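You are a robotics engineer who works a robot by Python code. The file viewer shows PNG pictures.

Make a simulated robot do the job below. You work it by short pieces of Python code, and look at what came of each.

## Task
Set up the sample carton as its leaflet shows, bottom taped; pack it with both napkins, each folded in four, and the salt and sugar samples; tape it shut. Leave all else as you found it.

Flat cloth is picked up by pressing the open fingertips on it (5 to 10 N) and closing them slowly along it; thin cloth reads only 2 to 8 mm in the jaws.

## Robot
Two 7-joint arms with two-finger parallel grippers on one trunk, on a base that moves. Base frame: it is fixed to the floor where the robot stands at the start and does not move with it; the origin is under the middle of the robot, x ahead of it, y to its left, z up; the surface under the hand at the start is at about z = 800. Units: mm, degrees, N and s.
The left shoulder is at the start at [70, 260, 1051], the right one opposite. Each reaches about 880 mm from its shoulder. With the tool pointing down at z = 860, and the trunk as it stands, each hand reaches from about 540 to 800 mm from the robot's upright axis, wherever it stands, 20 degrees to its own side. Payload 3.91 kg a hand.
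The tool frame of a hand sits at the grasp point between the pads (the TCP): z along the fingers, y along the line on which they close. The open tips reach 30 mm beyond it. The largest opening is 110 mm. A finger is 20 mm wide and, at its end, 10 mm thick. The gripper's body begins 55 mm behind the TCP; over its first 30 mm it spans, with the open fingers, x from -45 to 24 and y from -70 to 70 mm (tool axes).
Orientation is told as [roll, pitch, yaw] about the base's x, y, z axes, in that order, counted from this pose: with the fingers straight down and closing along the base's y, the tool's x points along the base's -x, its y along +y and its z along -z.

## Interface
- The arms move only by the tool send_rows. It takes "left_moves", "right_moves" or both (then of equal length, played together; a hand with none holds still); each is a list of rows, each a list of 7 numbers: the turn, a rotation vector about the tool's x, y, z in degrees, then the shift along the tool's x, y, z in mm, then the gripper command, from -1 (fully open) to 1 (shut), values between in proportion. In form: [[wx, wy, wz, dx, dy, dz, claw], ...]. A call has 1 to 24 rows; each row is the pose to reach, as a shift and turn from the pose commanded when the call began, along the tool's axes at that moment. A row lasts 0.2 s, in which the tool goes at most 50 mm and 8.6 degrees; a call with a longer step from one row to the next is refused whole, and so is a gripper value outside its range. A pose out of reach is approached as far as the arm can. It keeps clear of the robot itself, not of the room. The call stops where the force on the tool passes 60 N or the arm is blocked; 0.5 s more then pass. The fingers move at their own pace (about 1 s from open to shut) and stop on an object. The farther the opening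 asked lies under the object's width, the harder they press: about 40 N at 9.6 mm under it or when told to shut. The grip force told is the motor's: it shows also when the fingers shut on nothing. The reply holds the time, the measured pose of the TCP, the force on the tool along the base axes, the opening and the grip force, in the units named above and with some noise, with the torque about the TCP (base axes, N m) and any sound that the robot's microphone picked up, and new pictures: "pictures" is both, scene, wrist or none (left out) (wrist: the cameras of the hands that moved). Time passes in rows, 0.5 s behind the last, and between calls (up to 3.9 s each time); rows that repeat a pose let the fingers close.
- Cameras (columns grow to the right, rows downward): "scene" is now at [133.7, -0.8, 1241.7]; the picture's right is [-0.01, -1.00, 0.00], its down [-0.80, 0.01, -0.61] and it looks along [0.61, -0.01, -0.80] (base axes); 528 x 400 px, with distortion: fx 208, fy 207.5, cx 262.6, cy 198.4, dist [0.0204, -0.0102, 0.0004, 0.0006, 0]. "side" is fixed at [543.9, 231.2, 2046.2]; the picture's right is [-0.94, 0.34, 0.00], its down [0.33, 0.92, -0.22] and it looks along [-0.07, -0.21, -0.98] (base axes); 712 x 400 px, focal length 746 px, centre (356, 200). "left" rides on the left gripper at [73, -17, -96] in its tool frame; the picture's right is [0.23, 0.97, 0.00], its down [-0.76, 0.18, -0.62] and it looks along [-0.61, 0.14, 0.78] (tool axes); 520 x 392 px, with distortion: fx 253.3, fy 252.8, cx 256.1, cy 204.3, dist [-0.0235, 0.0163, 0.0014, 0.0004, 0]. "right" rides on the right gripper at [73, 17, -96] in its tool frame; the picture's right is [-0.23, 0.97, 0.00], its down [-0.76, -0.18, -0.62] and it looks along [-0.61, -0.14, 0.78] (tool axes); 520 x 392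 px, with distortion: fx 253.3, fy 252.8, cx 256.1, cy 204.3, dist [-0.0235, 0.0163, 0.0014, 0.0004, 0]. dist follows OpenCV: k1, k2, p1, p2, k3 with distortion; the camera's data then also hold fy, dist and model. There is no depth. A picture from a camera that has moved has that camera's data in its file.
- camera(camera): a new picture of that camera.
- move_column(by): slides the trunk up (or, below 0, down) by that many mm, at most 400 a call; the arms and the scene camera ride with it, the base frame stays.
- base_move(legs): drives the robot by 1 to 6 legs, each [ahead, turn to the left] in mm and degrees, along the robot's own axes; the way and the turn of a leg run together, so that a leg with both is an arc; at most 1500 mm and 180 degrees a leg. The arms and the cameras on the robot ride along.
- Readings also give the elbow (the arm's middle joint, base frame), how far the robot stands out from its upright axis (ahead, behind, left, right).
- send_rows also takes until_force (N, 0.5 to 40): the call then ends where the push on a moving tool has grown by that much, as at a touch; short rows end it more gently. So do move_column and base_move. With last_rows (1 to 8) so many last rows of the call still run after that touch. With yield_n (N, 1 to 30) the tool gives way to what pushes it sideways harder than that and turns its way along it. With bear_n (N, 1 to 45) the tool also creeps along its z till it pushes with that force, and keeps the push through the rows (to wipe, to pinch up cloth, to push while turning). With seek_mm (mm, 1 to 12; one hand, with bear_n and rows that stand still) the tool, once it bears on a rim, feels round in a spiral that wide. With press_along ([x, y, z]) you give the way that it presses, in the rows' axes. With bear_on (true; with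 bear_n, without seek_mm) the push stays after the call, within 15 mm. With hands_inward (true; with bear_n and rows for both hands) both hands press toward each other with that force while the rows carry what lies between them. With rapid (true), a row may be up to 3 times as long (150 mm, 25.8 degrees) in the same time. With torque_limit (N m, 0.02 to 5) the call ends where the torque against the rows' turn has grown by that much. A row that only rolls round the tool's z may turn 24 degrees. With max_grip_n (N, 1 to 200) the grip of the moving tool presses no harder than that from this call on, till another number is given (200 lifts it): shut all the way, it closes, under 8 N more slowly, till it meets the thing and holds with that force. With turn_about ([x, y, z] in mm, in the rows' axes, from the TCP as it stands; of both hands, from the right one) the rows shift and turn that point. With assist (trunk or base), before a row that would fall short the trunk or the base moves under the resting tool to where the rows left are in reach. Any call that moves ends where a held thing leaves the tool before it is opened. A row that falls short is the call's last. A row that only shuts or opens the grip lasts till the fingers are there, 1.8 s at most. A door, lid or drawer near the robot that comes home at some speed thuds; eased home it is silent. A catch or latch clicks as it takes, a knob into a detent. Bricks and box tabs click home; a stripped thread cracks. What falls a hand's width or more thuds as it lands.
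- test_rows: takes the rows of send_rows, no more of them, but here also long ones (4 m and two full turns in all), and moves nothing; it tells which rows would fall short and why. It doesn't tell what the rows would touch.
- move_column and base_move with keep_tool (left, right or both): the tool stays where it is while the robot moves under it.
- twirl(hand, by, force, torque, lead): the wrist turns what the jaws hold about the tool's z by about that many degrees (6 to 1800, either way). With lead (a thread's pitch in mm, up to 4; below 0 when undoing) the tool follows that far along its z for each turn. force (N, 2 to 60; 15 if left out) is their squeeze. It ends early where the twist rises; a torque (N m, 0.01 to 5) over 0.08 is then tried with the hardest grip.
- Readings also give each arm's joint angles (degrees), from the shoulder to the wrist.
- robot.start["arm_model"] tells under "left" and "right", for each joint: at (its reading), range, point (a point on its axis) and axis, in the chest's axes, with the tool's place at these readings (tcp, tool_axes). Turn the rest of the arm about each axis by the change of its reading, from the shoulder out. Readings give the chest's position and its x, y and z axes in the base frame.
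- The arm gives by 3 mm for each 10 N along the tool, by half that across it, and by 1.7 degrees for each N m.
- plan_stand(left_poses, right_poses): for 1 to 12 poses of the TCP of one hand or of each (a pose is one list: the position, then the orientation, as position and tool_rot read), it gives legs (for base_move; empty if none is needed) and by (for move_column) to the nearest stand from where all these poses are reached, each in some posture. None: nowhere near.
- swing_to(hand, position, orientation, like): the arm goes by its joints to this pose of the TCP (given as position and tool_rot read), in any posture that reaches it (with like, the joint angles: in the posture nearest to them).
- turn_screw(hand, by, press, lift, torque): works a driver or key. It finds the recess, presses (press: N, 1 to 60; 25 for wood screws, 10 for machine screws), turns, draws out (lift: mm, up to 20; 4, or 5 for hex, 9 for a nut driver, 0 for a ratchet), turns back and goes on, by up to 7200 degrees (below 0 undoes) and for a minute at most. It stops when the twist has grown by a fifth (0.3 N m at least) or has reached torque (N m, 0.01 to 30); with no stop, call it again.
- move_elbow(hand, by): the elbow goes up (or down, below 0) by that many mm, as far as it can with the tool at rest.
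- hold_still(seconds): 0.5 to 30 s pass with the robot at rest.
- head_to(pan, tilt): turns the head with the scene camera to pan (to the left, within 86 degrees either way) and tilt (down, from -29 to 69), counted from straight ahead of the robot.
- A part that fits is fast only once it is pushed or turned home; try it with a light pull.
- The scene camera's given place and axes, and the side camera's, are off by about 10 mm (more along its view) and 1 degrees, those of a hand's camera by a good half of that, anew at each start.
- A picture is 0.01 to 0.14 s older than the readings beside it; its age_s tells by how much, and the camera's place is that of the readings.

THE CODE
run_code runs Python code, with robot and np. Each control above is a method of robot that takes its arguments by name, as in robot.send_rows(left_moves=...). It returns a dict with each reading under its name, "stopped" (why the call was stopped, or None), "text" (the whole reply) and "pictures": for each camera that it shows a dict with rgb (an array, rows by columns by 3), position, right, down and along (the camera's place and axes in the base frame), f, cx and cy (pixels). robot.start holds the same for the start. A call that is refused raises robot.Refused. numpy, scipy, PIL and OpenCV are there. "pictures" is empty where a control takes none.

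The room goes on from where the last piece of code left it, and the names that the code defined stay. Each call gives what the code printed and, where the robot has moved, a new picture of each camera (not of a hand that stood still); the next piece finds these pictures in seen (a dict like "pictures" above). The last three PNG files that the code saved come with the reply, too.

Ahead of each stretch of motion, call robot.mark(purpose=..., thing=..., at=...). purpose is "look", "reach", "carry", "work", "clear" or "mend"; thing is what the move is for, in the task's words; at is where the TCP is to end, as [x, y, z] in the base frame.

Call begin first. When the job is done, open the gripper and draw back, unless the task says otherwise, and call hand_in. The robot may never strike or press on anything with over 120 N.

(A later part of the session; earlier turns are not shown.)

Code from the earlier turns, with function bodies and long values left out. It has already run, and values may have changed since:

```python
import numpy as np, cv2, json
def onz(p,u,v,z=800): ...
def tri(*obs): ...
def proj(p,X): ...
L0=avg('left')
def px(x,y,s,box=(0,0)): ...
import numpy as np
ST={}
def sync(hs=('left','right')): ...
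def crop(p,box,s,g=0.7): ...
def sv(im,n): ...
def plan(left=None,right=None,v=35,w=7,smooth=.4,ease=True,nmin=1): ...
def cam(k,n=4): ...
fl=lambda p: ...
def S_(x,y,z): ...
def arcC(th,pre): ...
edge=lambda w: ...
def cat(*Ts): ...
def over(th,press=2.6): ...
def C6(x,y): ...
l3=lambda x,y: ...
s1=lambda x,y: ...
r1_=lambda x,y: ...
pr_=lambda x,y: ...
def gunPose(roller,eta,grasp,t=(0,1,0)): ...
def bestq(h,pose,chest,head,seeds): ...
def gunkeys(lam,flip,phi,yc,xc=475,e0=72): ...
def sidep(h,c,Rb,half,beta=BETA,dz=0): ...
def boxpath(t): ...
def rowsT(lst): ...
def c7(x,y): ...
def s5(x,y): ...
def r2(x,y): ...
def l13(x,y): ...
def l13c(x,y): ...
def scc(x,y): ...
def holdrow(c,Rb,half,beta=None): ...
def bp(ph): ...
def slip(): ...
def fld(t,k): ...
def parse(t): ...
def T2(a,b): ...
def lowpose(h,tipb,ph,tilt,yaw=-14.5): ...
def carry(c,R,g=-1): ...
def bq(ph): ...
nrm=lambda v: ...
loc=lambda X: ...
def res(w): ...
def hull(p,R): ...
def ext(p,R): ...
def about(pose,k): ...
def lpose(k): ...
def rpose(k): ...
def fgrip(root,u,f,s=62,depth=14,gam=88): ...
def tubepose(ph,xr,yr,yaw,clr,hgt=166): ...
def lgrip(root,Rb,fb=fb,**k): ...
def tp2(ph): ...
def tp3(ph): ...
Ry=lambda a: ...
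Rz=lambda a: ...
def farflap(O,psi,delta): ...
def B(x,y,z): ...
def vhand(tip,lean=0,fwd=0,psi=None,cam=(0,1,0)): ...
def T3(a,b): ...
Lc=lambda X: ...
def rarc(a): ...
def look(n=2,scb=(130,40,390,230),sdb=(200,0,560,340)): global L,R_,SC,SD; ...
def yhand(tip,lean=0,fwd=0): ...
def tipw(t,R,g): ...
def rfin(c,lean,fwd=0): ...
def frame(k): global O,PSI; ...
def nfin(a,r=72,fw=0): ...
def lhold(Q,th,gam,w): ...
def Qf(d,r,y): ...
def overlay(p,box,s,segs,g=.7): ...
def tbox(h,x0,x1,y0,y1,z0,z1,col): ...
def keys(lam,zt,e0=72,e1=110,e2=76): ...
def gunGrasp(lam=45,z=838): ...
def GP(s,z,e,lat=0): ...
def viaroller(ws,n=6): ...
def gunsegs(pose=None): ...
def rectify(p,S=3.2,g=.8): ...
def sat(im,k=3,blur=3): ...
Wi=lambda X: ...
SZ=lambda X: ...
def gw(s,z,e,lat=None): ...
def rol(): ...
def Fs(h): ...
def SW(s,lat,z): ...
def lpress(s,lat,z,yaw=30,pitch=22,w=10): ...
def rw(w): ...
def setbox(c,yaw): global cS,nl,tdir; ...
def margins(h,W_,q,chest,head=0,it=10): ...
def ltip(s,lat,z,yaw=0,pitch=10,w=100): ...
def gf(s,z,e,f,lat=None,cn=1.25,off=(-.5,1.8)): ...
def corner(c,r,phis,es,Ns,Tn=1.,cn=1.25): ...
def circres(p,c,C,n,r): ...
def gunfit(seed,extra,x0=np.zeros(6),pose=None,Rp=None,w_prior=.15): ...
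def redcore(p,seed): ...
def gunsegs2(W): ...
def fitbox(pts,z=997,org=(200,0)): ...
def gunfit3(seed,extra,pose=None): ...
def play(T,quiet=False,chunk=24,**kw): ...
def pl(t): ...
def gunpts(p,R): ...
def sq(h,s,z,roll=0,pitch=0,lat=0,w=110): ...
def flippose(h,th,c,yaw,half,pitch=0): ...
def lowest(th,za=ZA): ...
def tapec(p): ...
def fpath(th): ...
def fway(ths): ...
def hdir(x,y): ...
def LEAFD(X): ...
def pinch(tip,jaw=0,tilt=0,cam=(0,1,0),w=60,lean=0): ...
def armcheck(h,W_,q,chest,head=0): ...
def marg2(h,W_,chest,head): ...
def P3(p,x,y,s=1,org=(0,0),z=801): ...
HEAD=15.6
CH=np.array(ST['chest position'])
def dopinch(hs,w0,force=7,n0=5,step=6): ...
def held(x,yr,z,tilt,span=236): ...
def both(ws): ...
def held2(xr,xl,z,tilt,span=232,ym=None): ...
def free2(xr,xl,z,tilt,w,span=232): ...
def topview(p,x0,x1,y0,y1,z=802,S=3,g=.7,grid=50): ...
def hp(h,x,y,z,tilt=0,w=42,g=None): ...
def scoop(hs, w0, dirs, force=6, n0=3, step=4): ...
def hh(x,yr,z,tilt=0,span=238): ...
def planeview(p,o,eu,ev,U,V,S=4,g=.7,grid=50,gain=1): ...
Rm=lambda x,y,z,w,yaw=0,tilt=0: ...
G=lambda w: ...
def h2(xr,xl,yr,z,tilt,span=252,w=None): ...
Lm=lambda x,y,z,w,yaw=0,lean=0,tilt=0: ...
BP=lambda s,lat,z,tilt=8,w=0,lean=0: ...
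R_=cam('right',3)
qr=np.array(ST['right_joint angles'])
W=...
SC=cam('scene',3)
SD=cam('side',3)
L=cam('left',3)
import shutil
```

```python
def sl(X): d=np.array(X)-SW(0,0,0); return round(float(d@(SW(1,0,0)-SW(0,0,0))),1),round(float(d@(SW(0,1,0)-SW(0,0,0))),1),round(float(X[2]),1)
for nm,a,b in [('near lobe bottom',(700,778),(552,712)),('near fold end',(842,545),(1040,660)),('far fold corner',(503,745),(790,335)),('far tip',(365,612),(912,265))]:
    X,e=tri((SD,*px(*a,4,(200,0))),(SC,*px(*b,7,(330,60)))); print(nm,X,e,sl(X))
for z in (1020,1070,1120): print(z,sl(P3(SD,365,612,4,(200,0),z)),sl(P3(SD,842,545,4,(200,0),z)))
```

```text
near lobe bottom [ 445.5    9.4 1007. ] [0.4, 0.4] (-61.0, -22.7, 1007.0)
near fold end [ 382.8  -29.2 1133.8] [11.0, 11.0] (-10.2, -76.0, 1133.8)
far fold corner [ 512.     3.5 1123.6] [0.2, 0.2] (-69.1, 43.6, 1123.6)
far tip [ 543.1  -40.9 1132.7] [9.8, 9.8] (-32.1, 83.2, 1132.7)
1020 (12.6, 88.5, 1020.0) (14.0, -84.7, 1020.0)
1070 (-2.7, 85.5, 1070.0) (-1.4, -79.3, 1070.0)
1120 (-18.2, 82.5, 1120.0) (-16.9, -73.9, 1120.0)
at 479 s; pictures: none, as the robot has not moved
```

```python
W=[BP(15,-5,1065),BP(55,-5,995),BP(70,-5,940),BP(57,-5,918),BP(20,-5,898),BP(-15,-4,868),BP(-41,-4,840),BP(-52,-4,822)]
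print(margins('right',W,np.array(ST['right_joint angles']),CH,HEAD))
robot.mark(purpose='carry',thing='red napkin',at=fl(W[-1][0]))
r=play(plan(right=W,v=18))
look(scb=(320,60,500,240))
sv(crop(R_,(0,0,520,300),3,.55),'r.png')
```

```text
[6, 6, 10, 13, 16, 19, 20, 21]
NOTE ['stops so far: 1, the hardest at 67 N']
stopped: None | clock 484.3
R [459.5, -2.8, 850.1] [0.1, 8.0, 168.4] F [0.2, -0.1, 0.2] M [0.02, 0.02, 0.02] w 7.8 38.9 q [86, 53, -123, 108, -54, -20, -12]
at 484 s; pictures: scene, right, side, sc.png, sd.png, r.png
```

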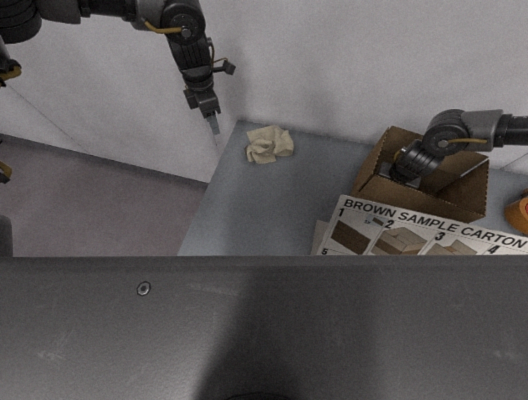

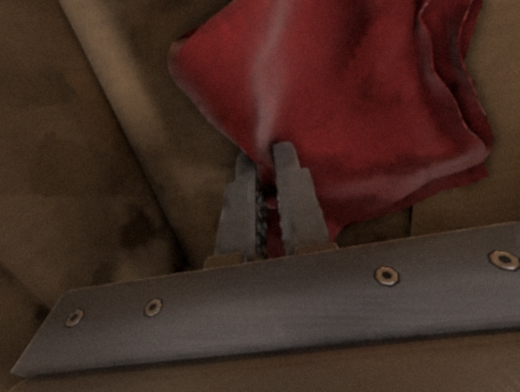

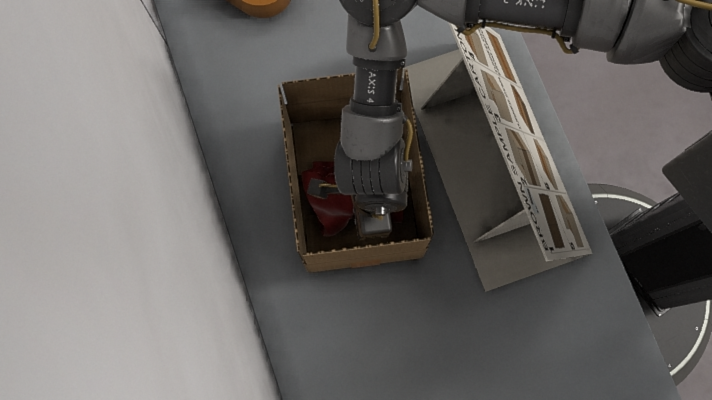

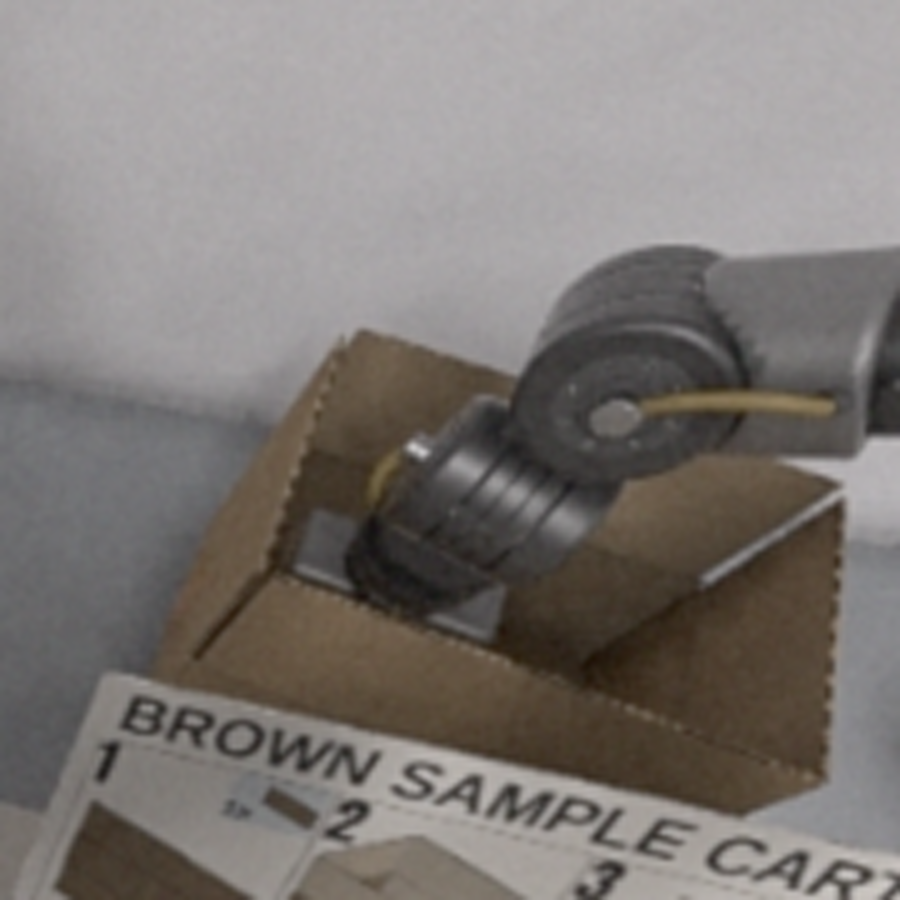

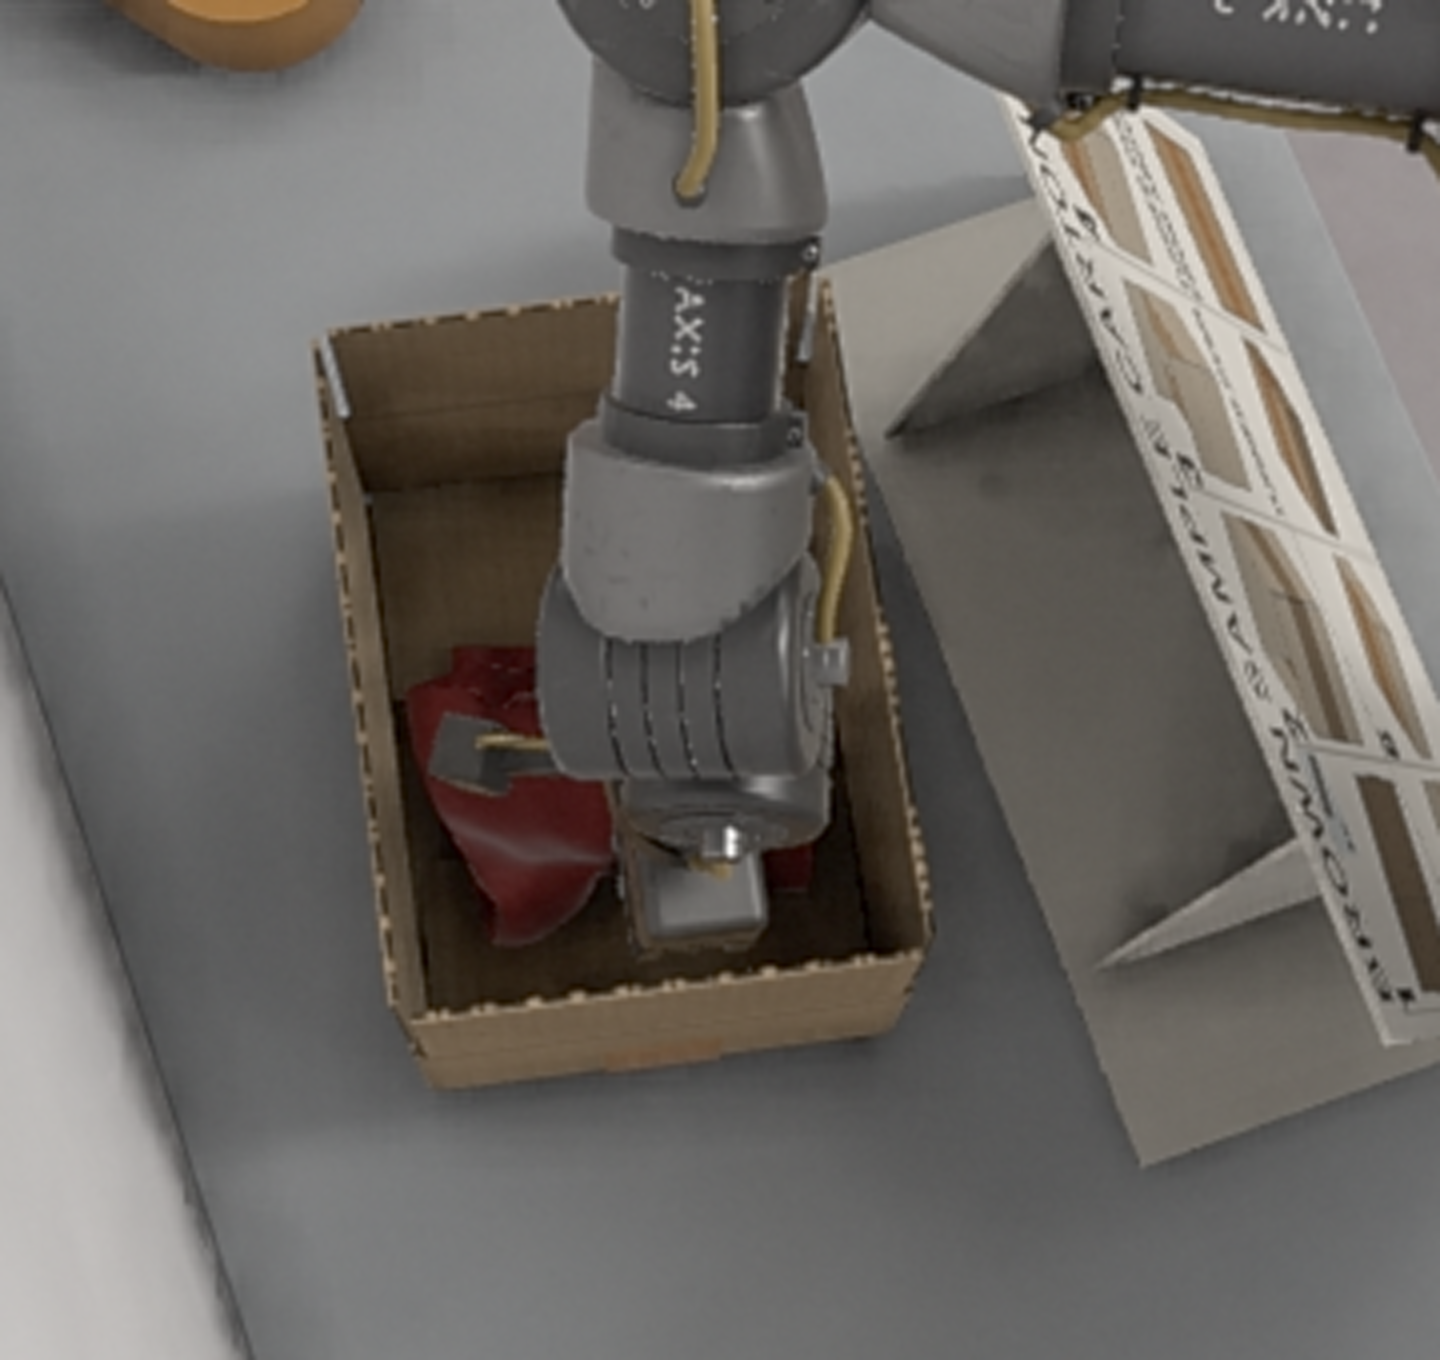

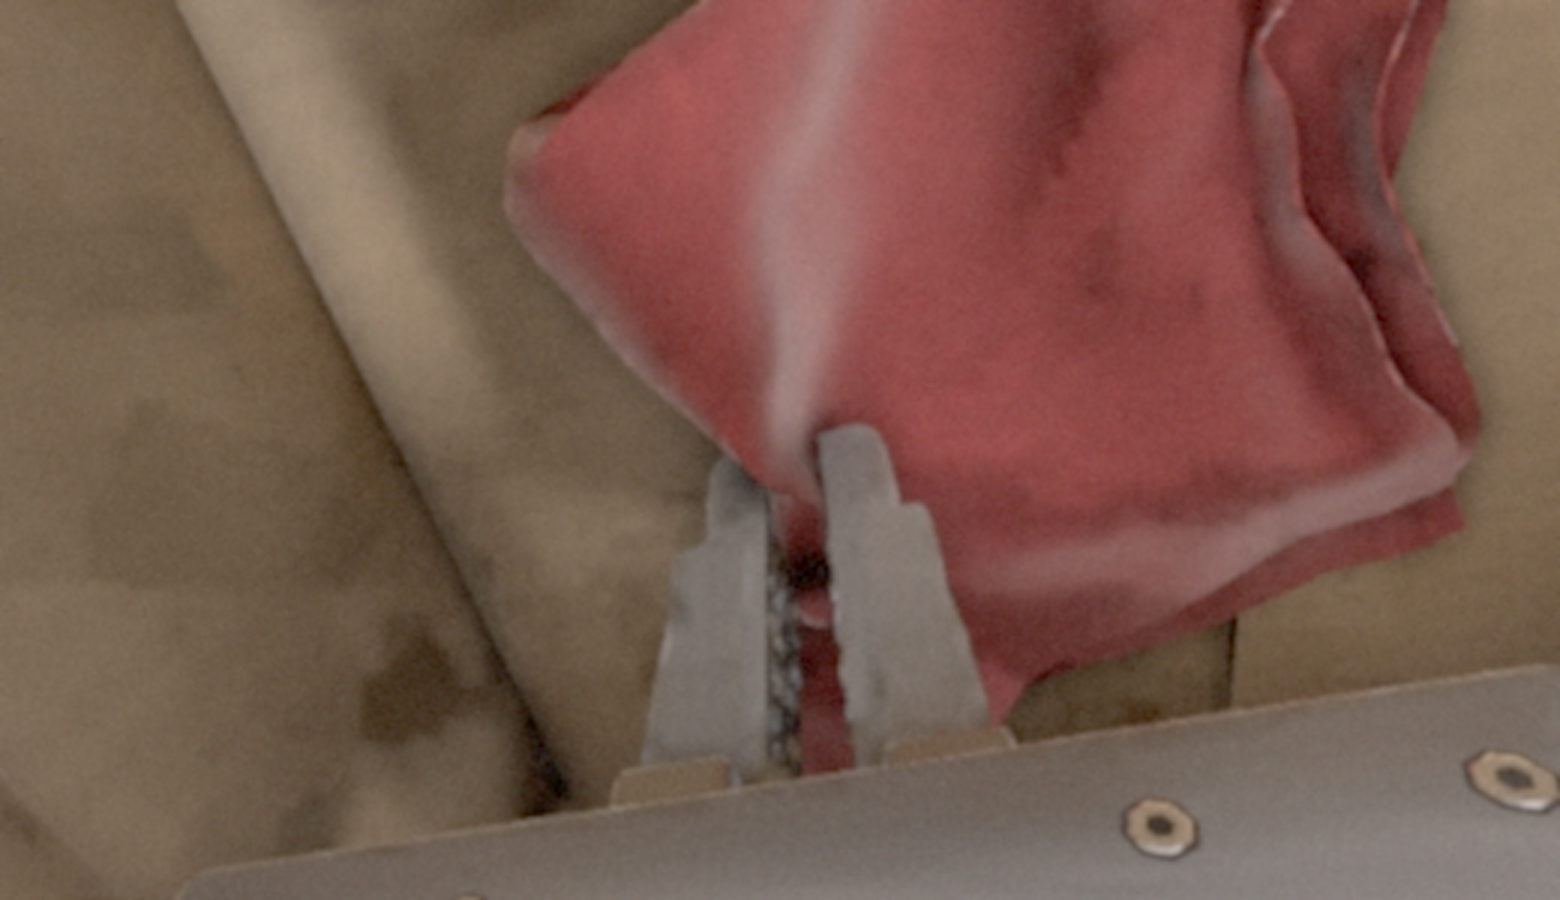

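```python
robot.mark(purpose='clear',thing='red napkin',at=fl(BP(-55,-4,1050)[0]))
r=play({'right':[BP(-55,-4,826,w=38)]*3})
r=play(plan(right=[BP(-55,-4,900,w=42),BP(-55,-4,1015,w=46),BP(-100,-4,1050,4,w=46)],v=40))
R_=cam('right',4); R_red=R_; sv(crop(R_,(200,0,520,240),4.5,.55),'r.png')
SD=cam('side',3); sv(crop(SD,(260,60,460,290),5,.55),'sd.png')
```

```text
NOTE ['left_mean force: [0.54, 0.47, 0.14]', 'right_mean force: [0.19, -0.06, 0.22]', 'stops so far: 1, the hardest at 67 N']
stopped: None | clock 485.0
R [460.4, -0.1, 853.7] [0.1, 8.1, 168.4] F [0.1, 0.0, 0.0] M [-0.01, 0.0, 0.0] w 37.9 0.1 q [87, 52, -123, 108, -55, -20, -11]
NOTE ['stops so far: 1, the hardest at 67 N']
stopped: None | clock 487.1
R [471.7, 44.6, 1078.2] [0.3, 4.1, 168.4] F [0.4, -0.1, 0.0] M [0.02, 0.06, -0.01] w 45.0 0.1 q [119, 48, -121, 117, -74, 9, 3]
at 487 s; pictures: scene, right, side, r.png, sd.png
```

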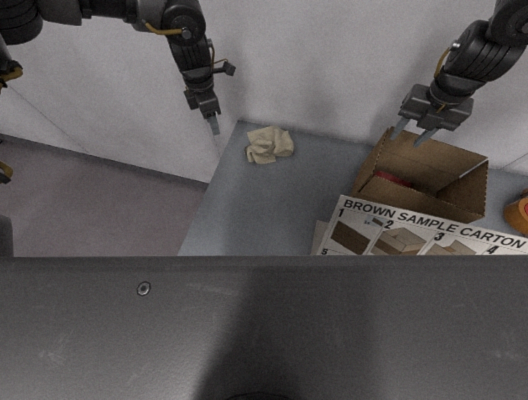

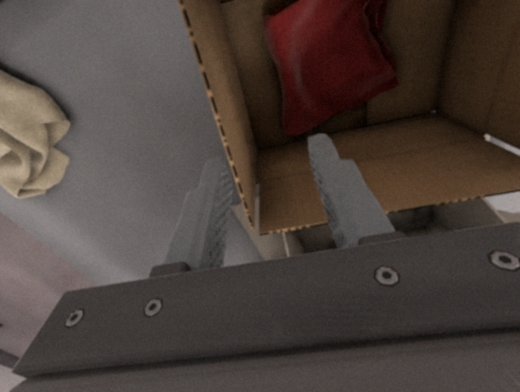

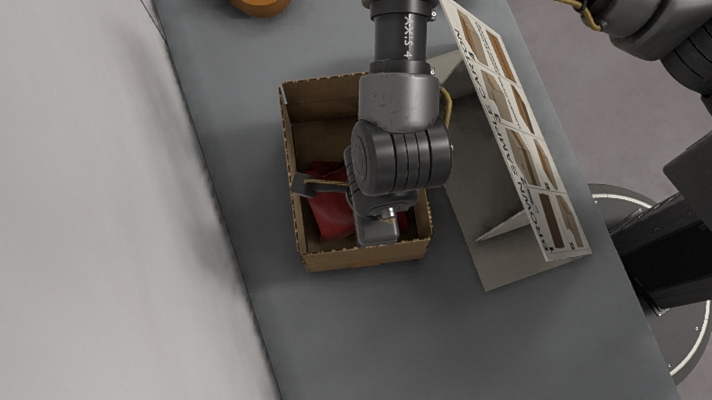

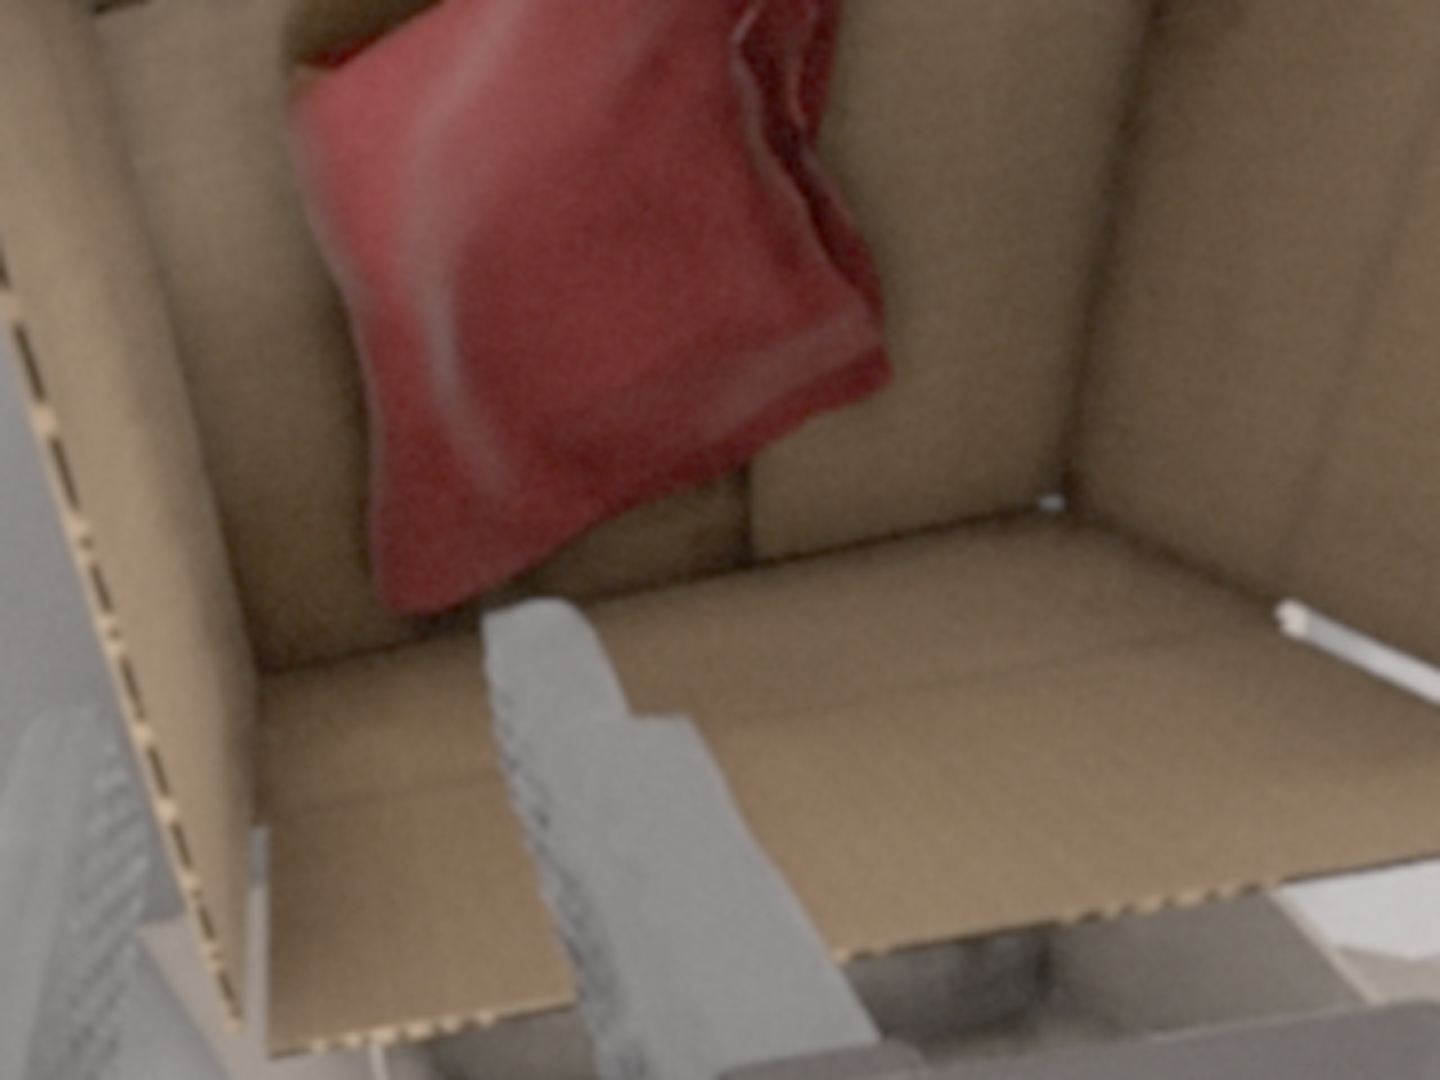

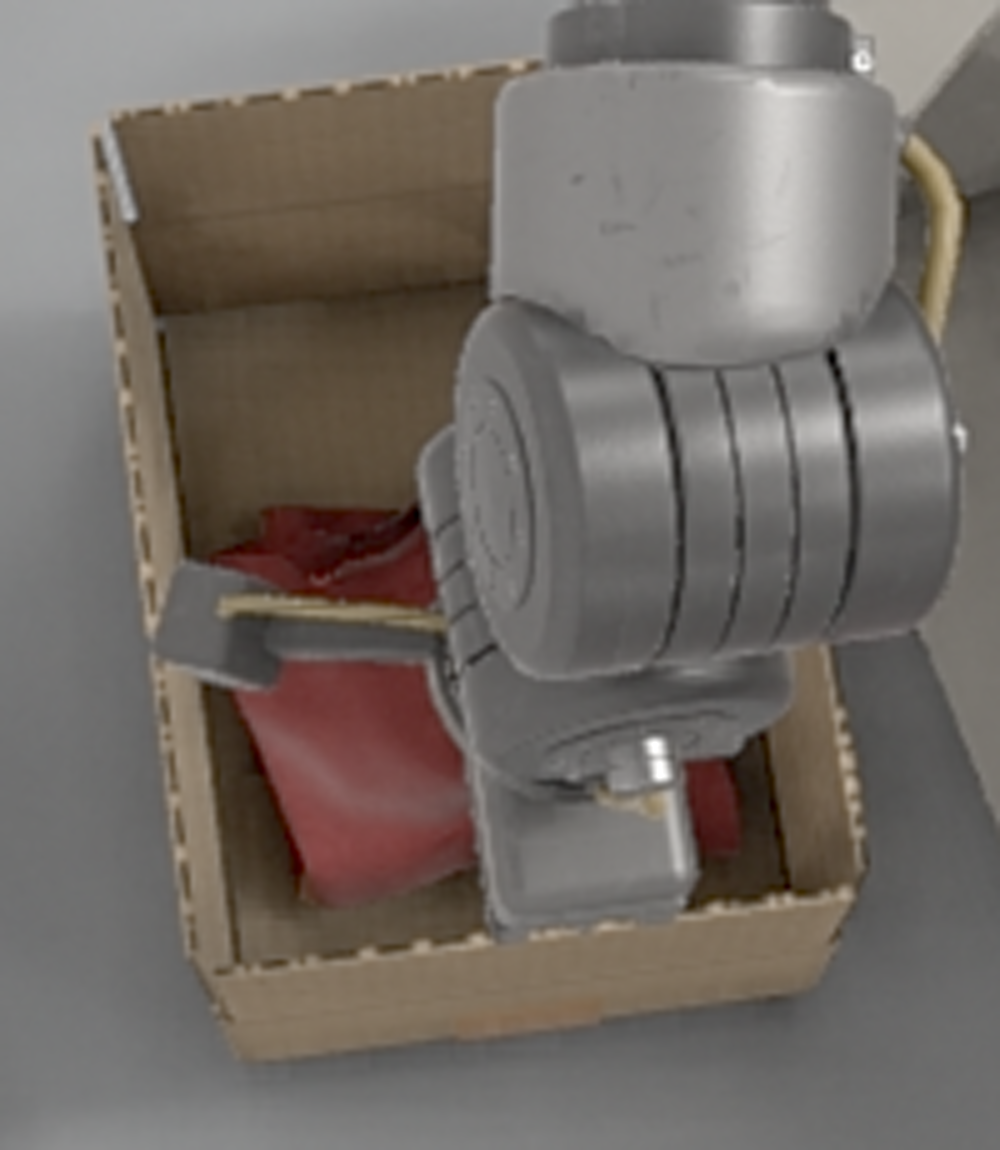

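```python
W=[Rm(470,170,1050,46,-6,12),Rm(495,330,990,46,0,25)]
armcheck('right',W,np.array(ST['right_joint angles']),CH,HEAD)
robot.mark(purpose='reach',thing='beige napkin',at=fl(W[-1][0]))
r=play(plan(right=W,v=40))
R_=cam('right',8); R_b0=R_; SC=cam('scene',6); SD=cam('side',3)
sv(crop(R_,(60,0,330,190),5.5,.9),'r.png'); sv(crop(SD,(260,60,460,290),5,.55),'sd.png')
print(L0['position'],L0['along']); sv(topview(L0,450,700,300,550,z=810,S=5,g=.9),'l0.png')
```

```text
r [ 464.  171. 1079.] err 0 marg 18 [120, 28, -122, 119, -66, 3, 19] el [ 396.  -38. 1437.] leaf 199 xmax 451
  r [ 482.  330. 1017.] err 0 marg 18 [108, 2, -122, 101, -66, -11, 23] el [ 405.  135. 1383.] leaf 228 xmax 457
NOTE ['stops so far: 1, the hardest at 67 N']
stopped: None | clock 489.5
R [483.3, 330.4, 1014.4] [0.3, 24.7, -179.8] F [0.2, -0.2, 0.5] M [0.01, 0.05, 0.01] w 45.0 0.1 q [105, 3, -118, 100, -70, -12, 21]
[ 493.1  267.2 1113.8] [ 0.6  0.1 -0.8]
at 489 s; pictures: scene, right, side, r.png, sd.png, l0.png
```

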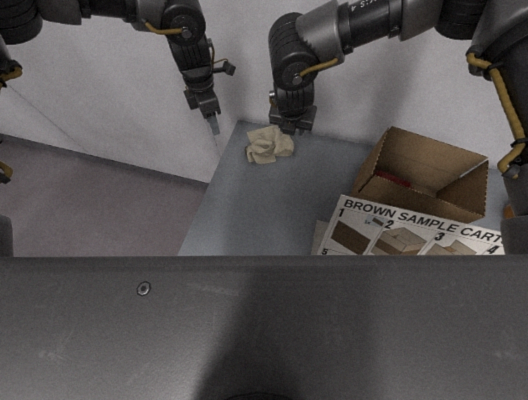

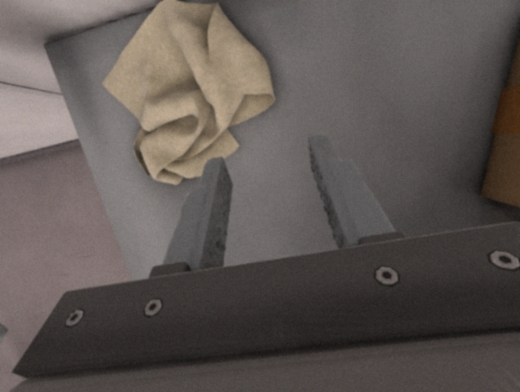

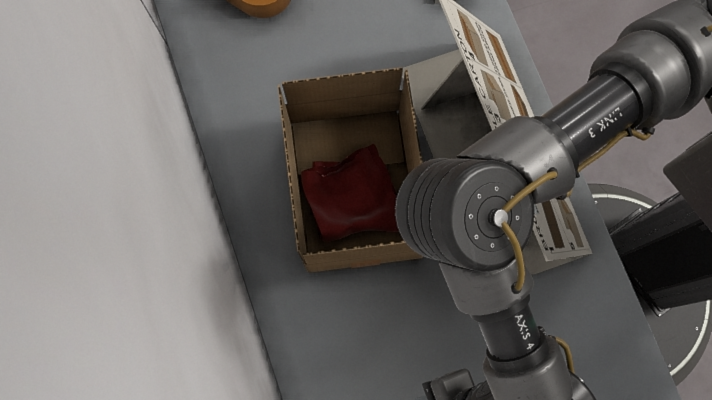

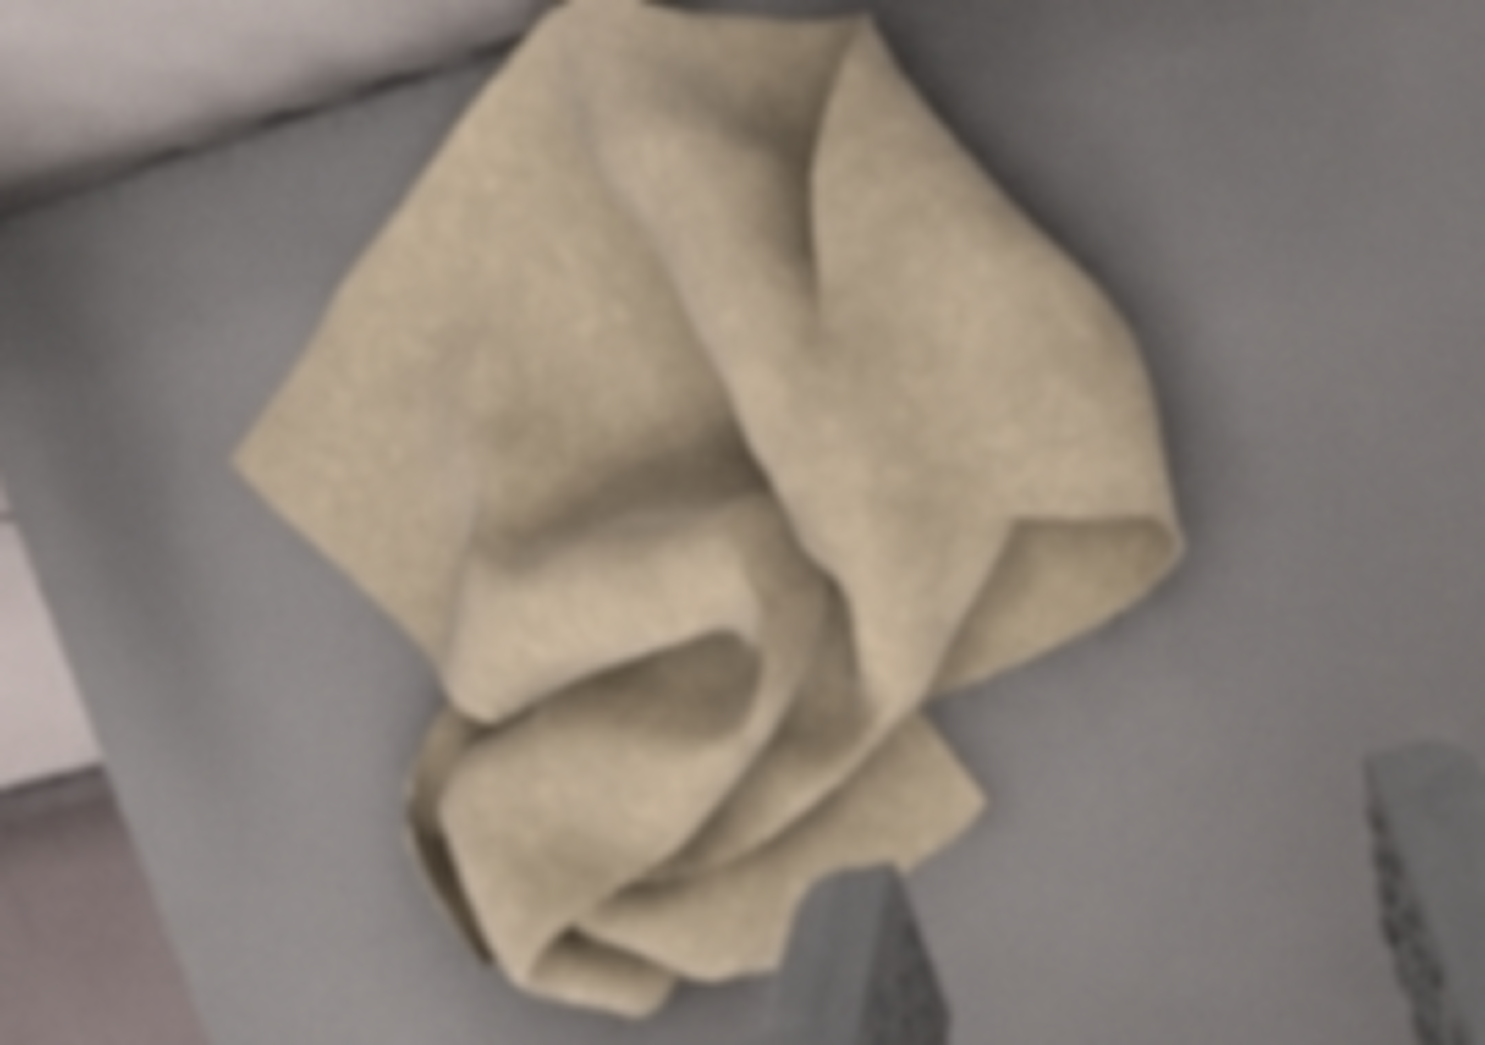

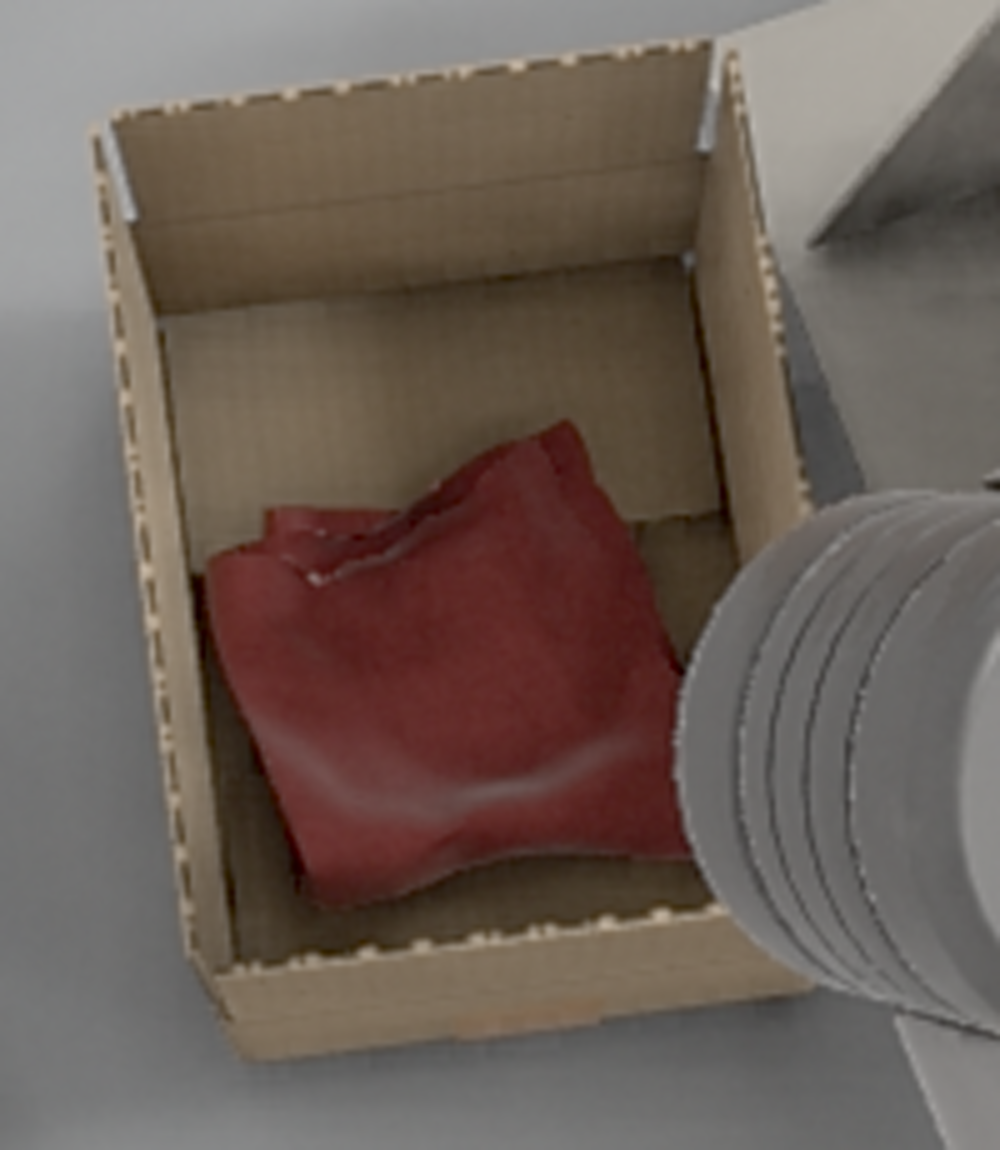

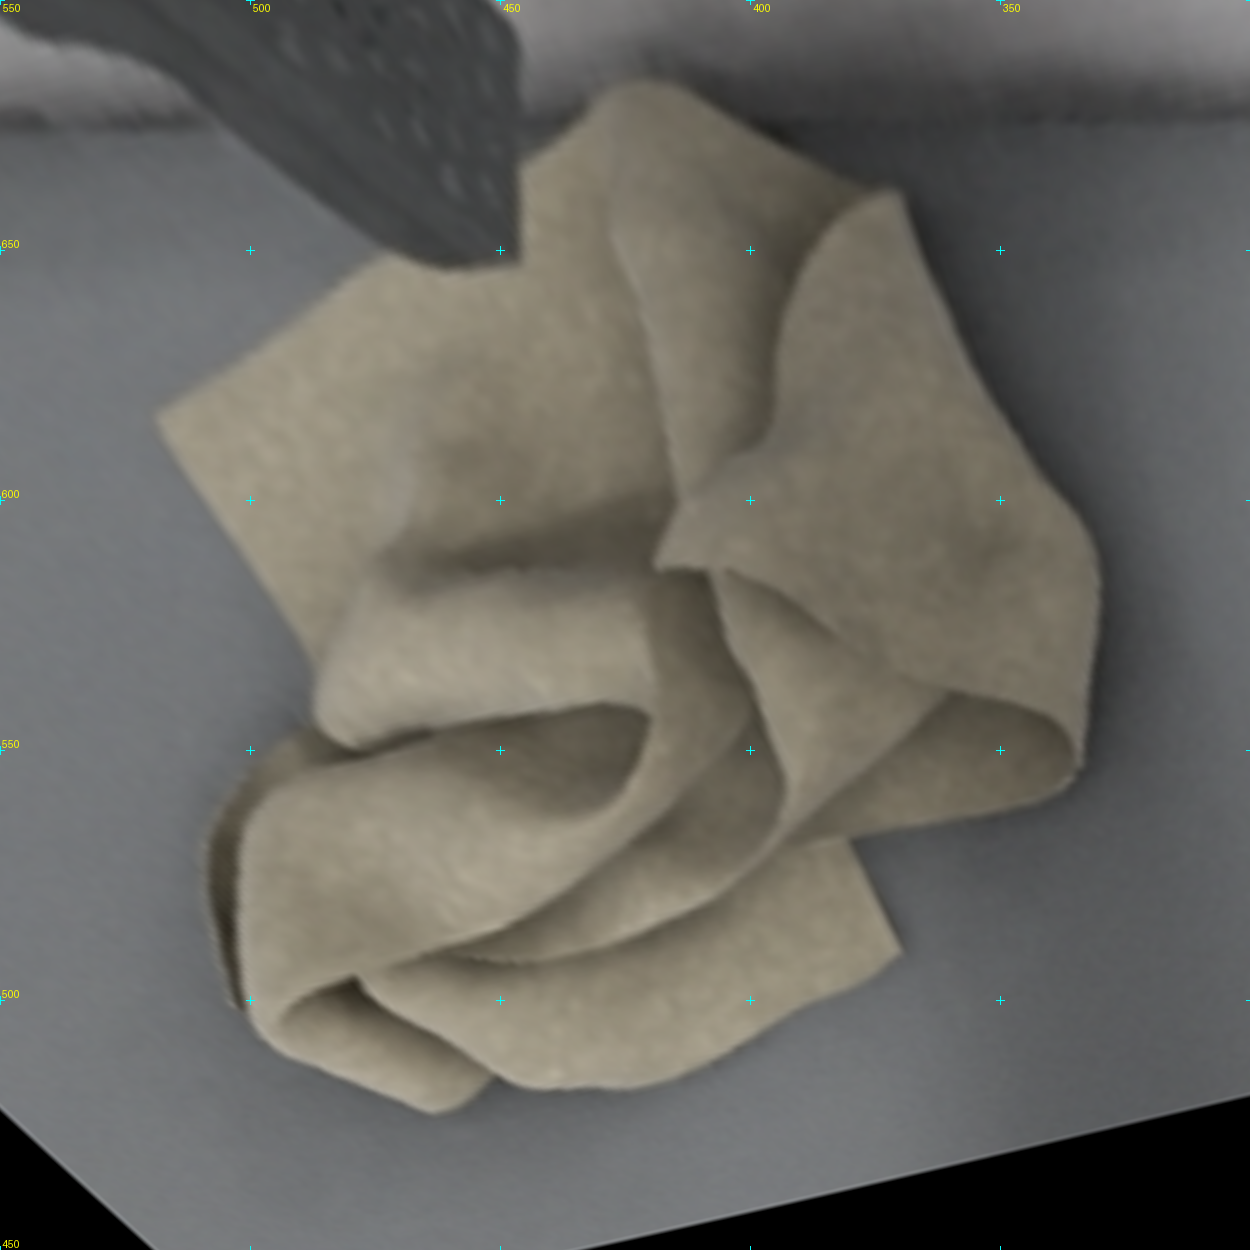

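```python
def ce(p,box,s,lo,hi):
    im=np.array(p['rgb'],np.float32)[box[1]:box[3],box[0]:box[2]].mean(2)
    im=cv2.resize(im,None,fx=s,fy=s,interpolation=cv2.INTER_CUBIC)
    a,b=np.percentile(im,lo),np.percentile(im,hi)
    return np.clip((im-a)/(b-a)*255,0,255).astype(np.uint8)
sv(ce(R_b0,(170,10,280,130),11,25,99.8),'r.png')
def l0(x,y): return tuple(proj(L0,[[700-y/5,550-x/5,810]])[0])
rb=lambda x,y:px(x,y,5.5,(60,0))
for nm,a,b in [('A',(157,415),(231,460)),('C',(902,950),(987,800)),('E far fold',(898,192),(866,18)),('mouth right',(1080,770),(1183,550)),('mouth cross',(945,692),(1012,522)),('notch',(650,715),(757,650)),('lobe',(315,712),(447,695))]:
    print(nm,tri((L0,*l0(*a)),(R_b0,*rb(*b))))
for z in (820,830,840,850,860): X=onz(L0,*l0(655,568),z); print(z,X.round(),(proj(R_b0,[X])[0]-(170,10)+.5)*11)
```

```text
A (array([627.5, 540.1, 784.1]), [0.1, 0.1])
C (array([509.7, 377.3, 788.7]), [1.6, 1.6])
E far fold (array([642. , 357.3, 848.1]), [1.3, 1.3])
mouth right (array([539.3, 321.4, 865.4]), [3.0, 3.0])
mouth cross (array([557.4, 352.7, 835.9]), [1.7, 1.7])
notch (array([550.3, 409.7, 832. ]), [2.2, 2.2])
lobe (array([562.2, 502.7, 788.4]), [0.1, 0.1])
820 [583. 414. 820.] [218.9 867.8]
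830 [580. 409. 830.] [238.7 868.9]
840 [577. 404. 840.] [259.8 870.1]
850 [574. 399. 850.] [282.5 871.4]
860 [571. 394. 860.] [307.  872.7]
at 489 s; pictures: r.png
```

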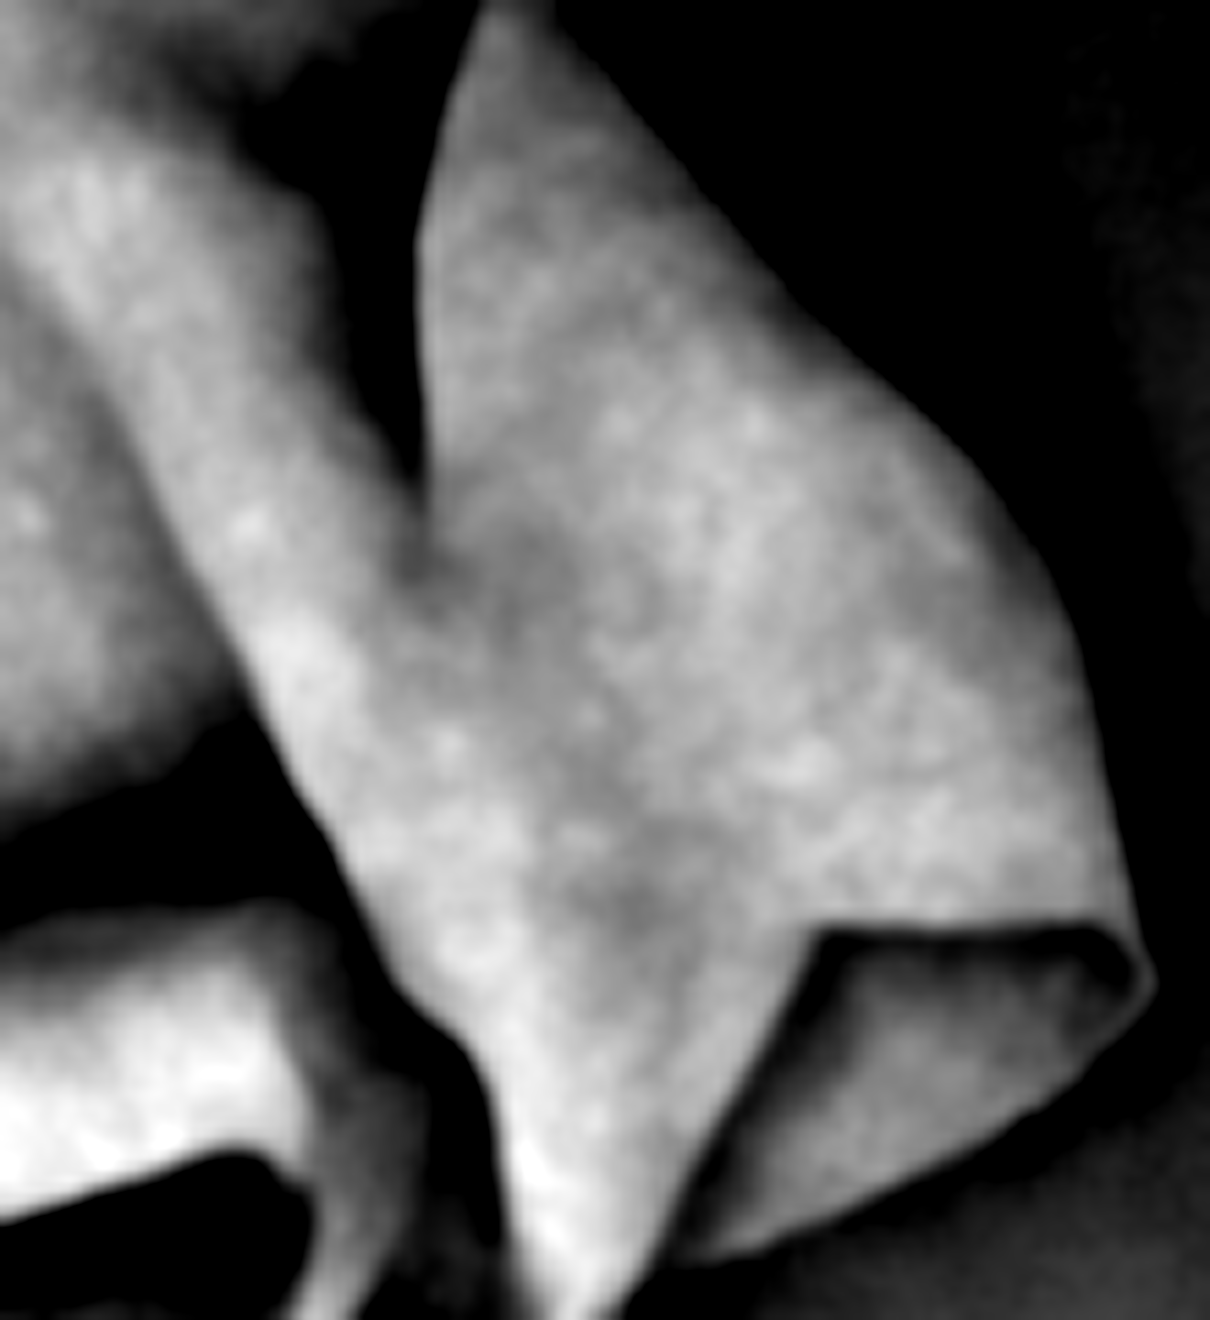

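```python
sv(topview(R_b0,460,690,300,530,z=802,S=5.5,g=.9,grid=25),'tv.png')
print(P3(R_b0,987,800,5.5,(60,0),802),P3(R_b0,915,712,5.5,(60,0),802),P3(R_b0,910,872,5.5,(60,0),802))
ql=np.array(ST['left_joint angles']); qr=np.array(ST['right_joint angles'])
armcheck('left',[Lm(480,470,930,44,-10),Lm(514,392,850,44,25),Lm(514,392,802,44,25),Lm(440,500,870,0,-60)],ql,CH,HEAD)
armcheck('right',[Rm(530,215,970,40,5,20),Rm(592,336,850,34,10,15),Rm(592,336,802,34,10,15),Rm(592,336,802,34,10,25),Rm(480,300,950,34,-45,10),Rm(330,300,1060,34,-90,0)],qr,CH,HEAD)
```

```text
[508.1 375.6 802. ] [530.9 387.1 802. ] [496.1 397.3 802. ]
  l [480. 470. 960.] err 0 marg 19 [96, -2, -119, 66, -65, 18, -46] el [ 289.  592. 1307.] leaf 356 xmax 480
  l [514. 392. 880.] err 4 marg 3 [86, -20, -135, 39, -55, 30, -11] el [ 290.  476. 1234.] leaf 288 xmax 514
  l [514. 392. 832.] err 12 marg 3 [83, -20, -144, 40, -43, 31, -3] el [ 286.  479. 1210.] leaf 278 xmax 514
  l [440. 500. 900.] err 0 marg 21 [90, 6, -117, 75, -63, 7, -95] el [ 278.  641. 1266.] leaf 360 xmax 440
  r [520. 214. 998.] err 0 marg 20 [104, 24, -119, 106, -64, -14, 1] el [ 428.   -4. 1351.] leaf 217 xmax 499
  r [584. 335. 879.] err 0 marg 21 [81, 5, -106, 56, -63, -11, -33] el [ 416.  126. 1212.] leaf 177 xmax 569
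  r [584. 335. 831.] err 0 marg 22 [73, 3, -96, 46, -62, -19, -44] el [ 401.  132. 1162.] leaf 139 xmax 569
  r [580. 334. 829.] err 0 marg 30 [47, 7, -45, 62, -52, -67, -84] el [ 342.   82. 1036.] leaf 35 xmax 555
  r [476. 304. 980.] err 65 marg 3 [31, 0, -32, 100, 13, -112, -102] el [261.  98. 968.] leaf 5 xmax 469
  r [ 330.  300. 1090.] err 140 marg 3 [74, 19, -118, 141, 81, -112, -25] el [ 419.   29. 1167.] leaf 59 xmax 419
at 489 s; pictures: tv.png
```

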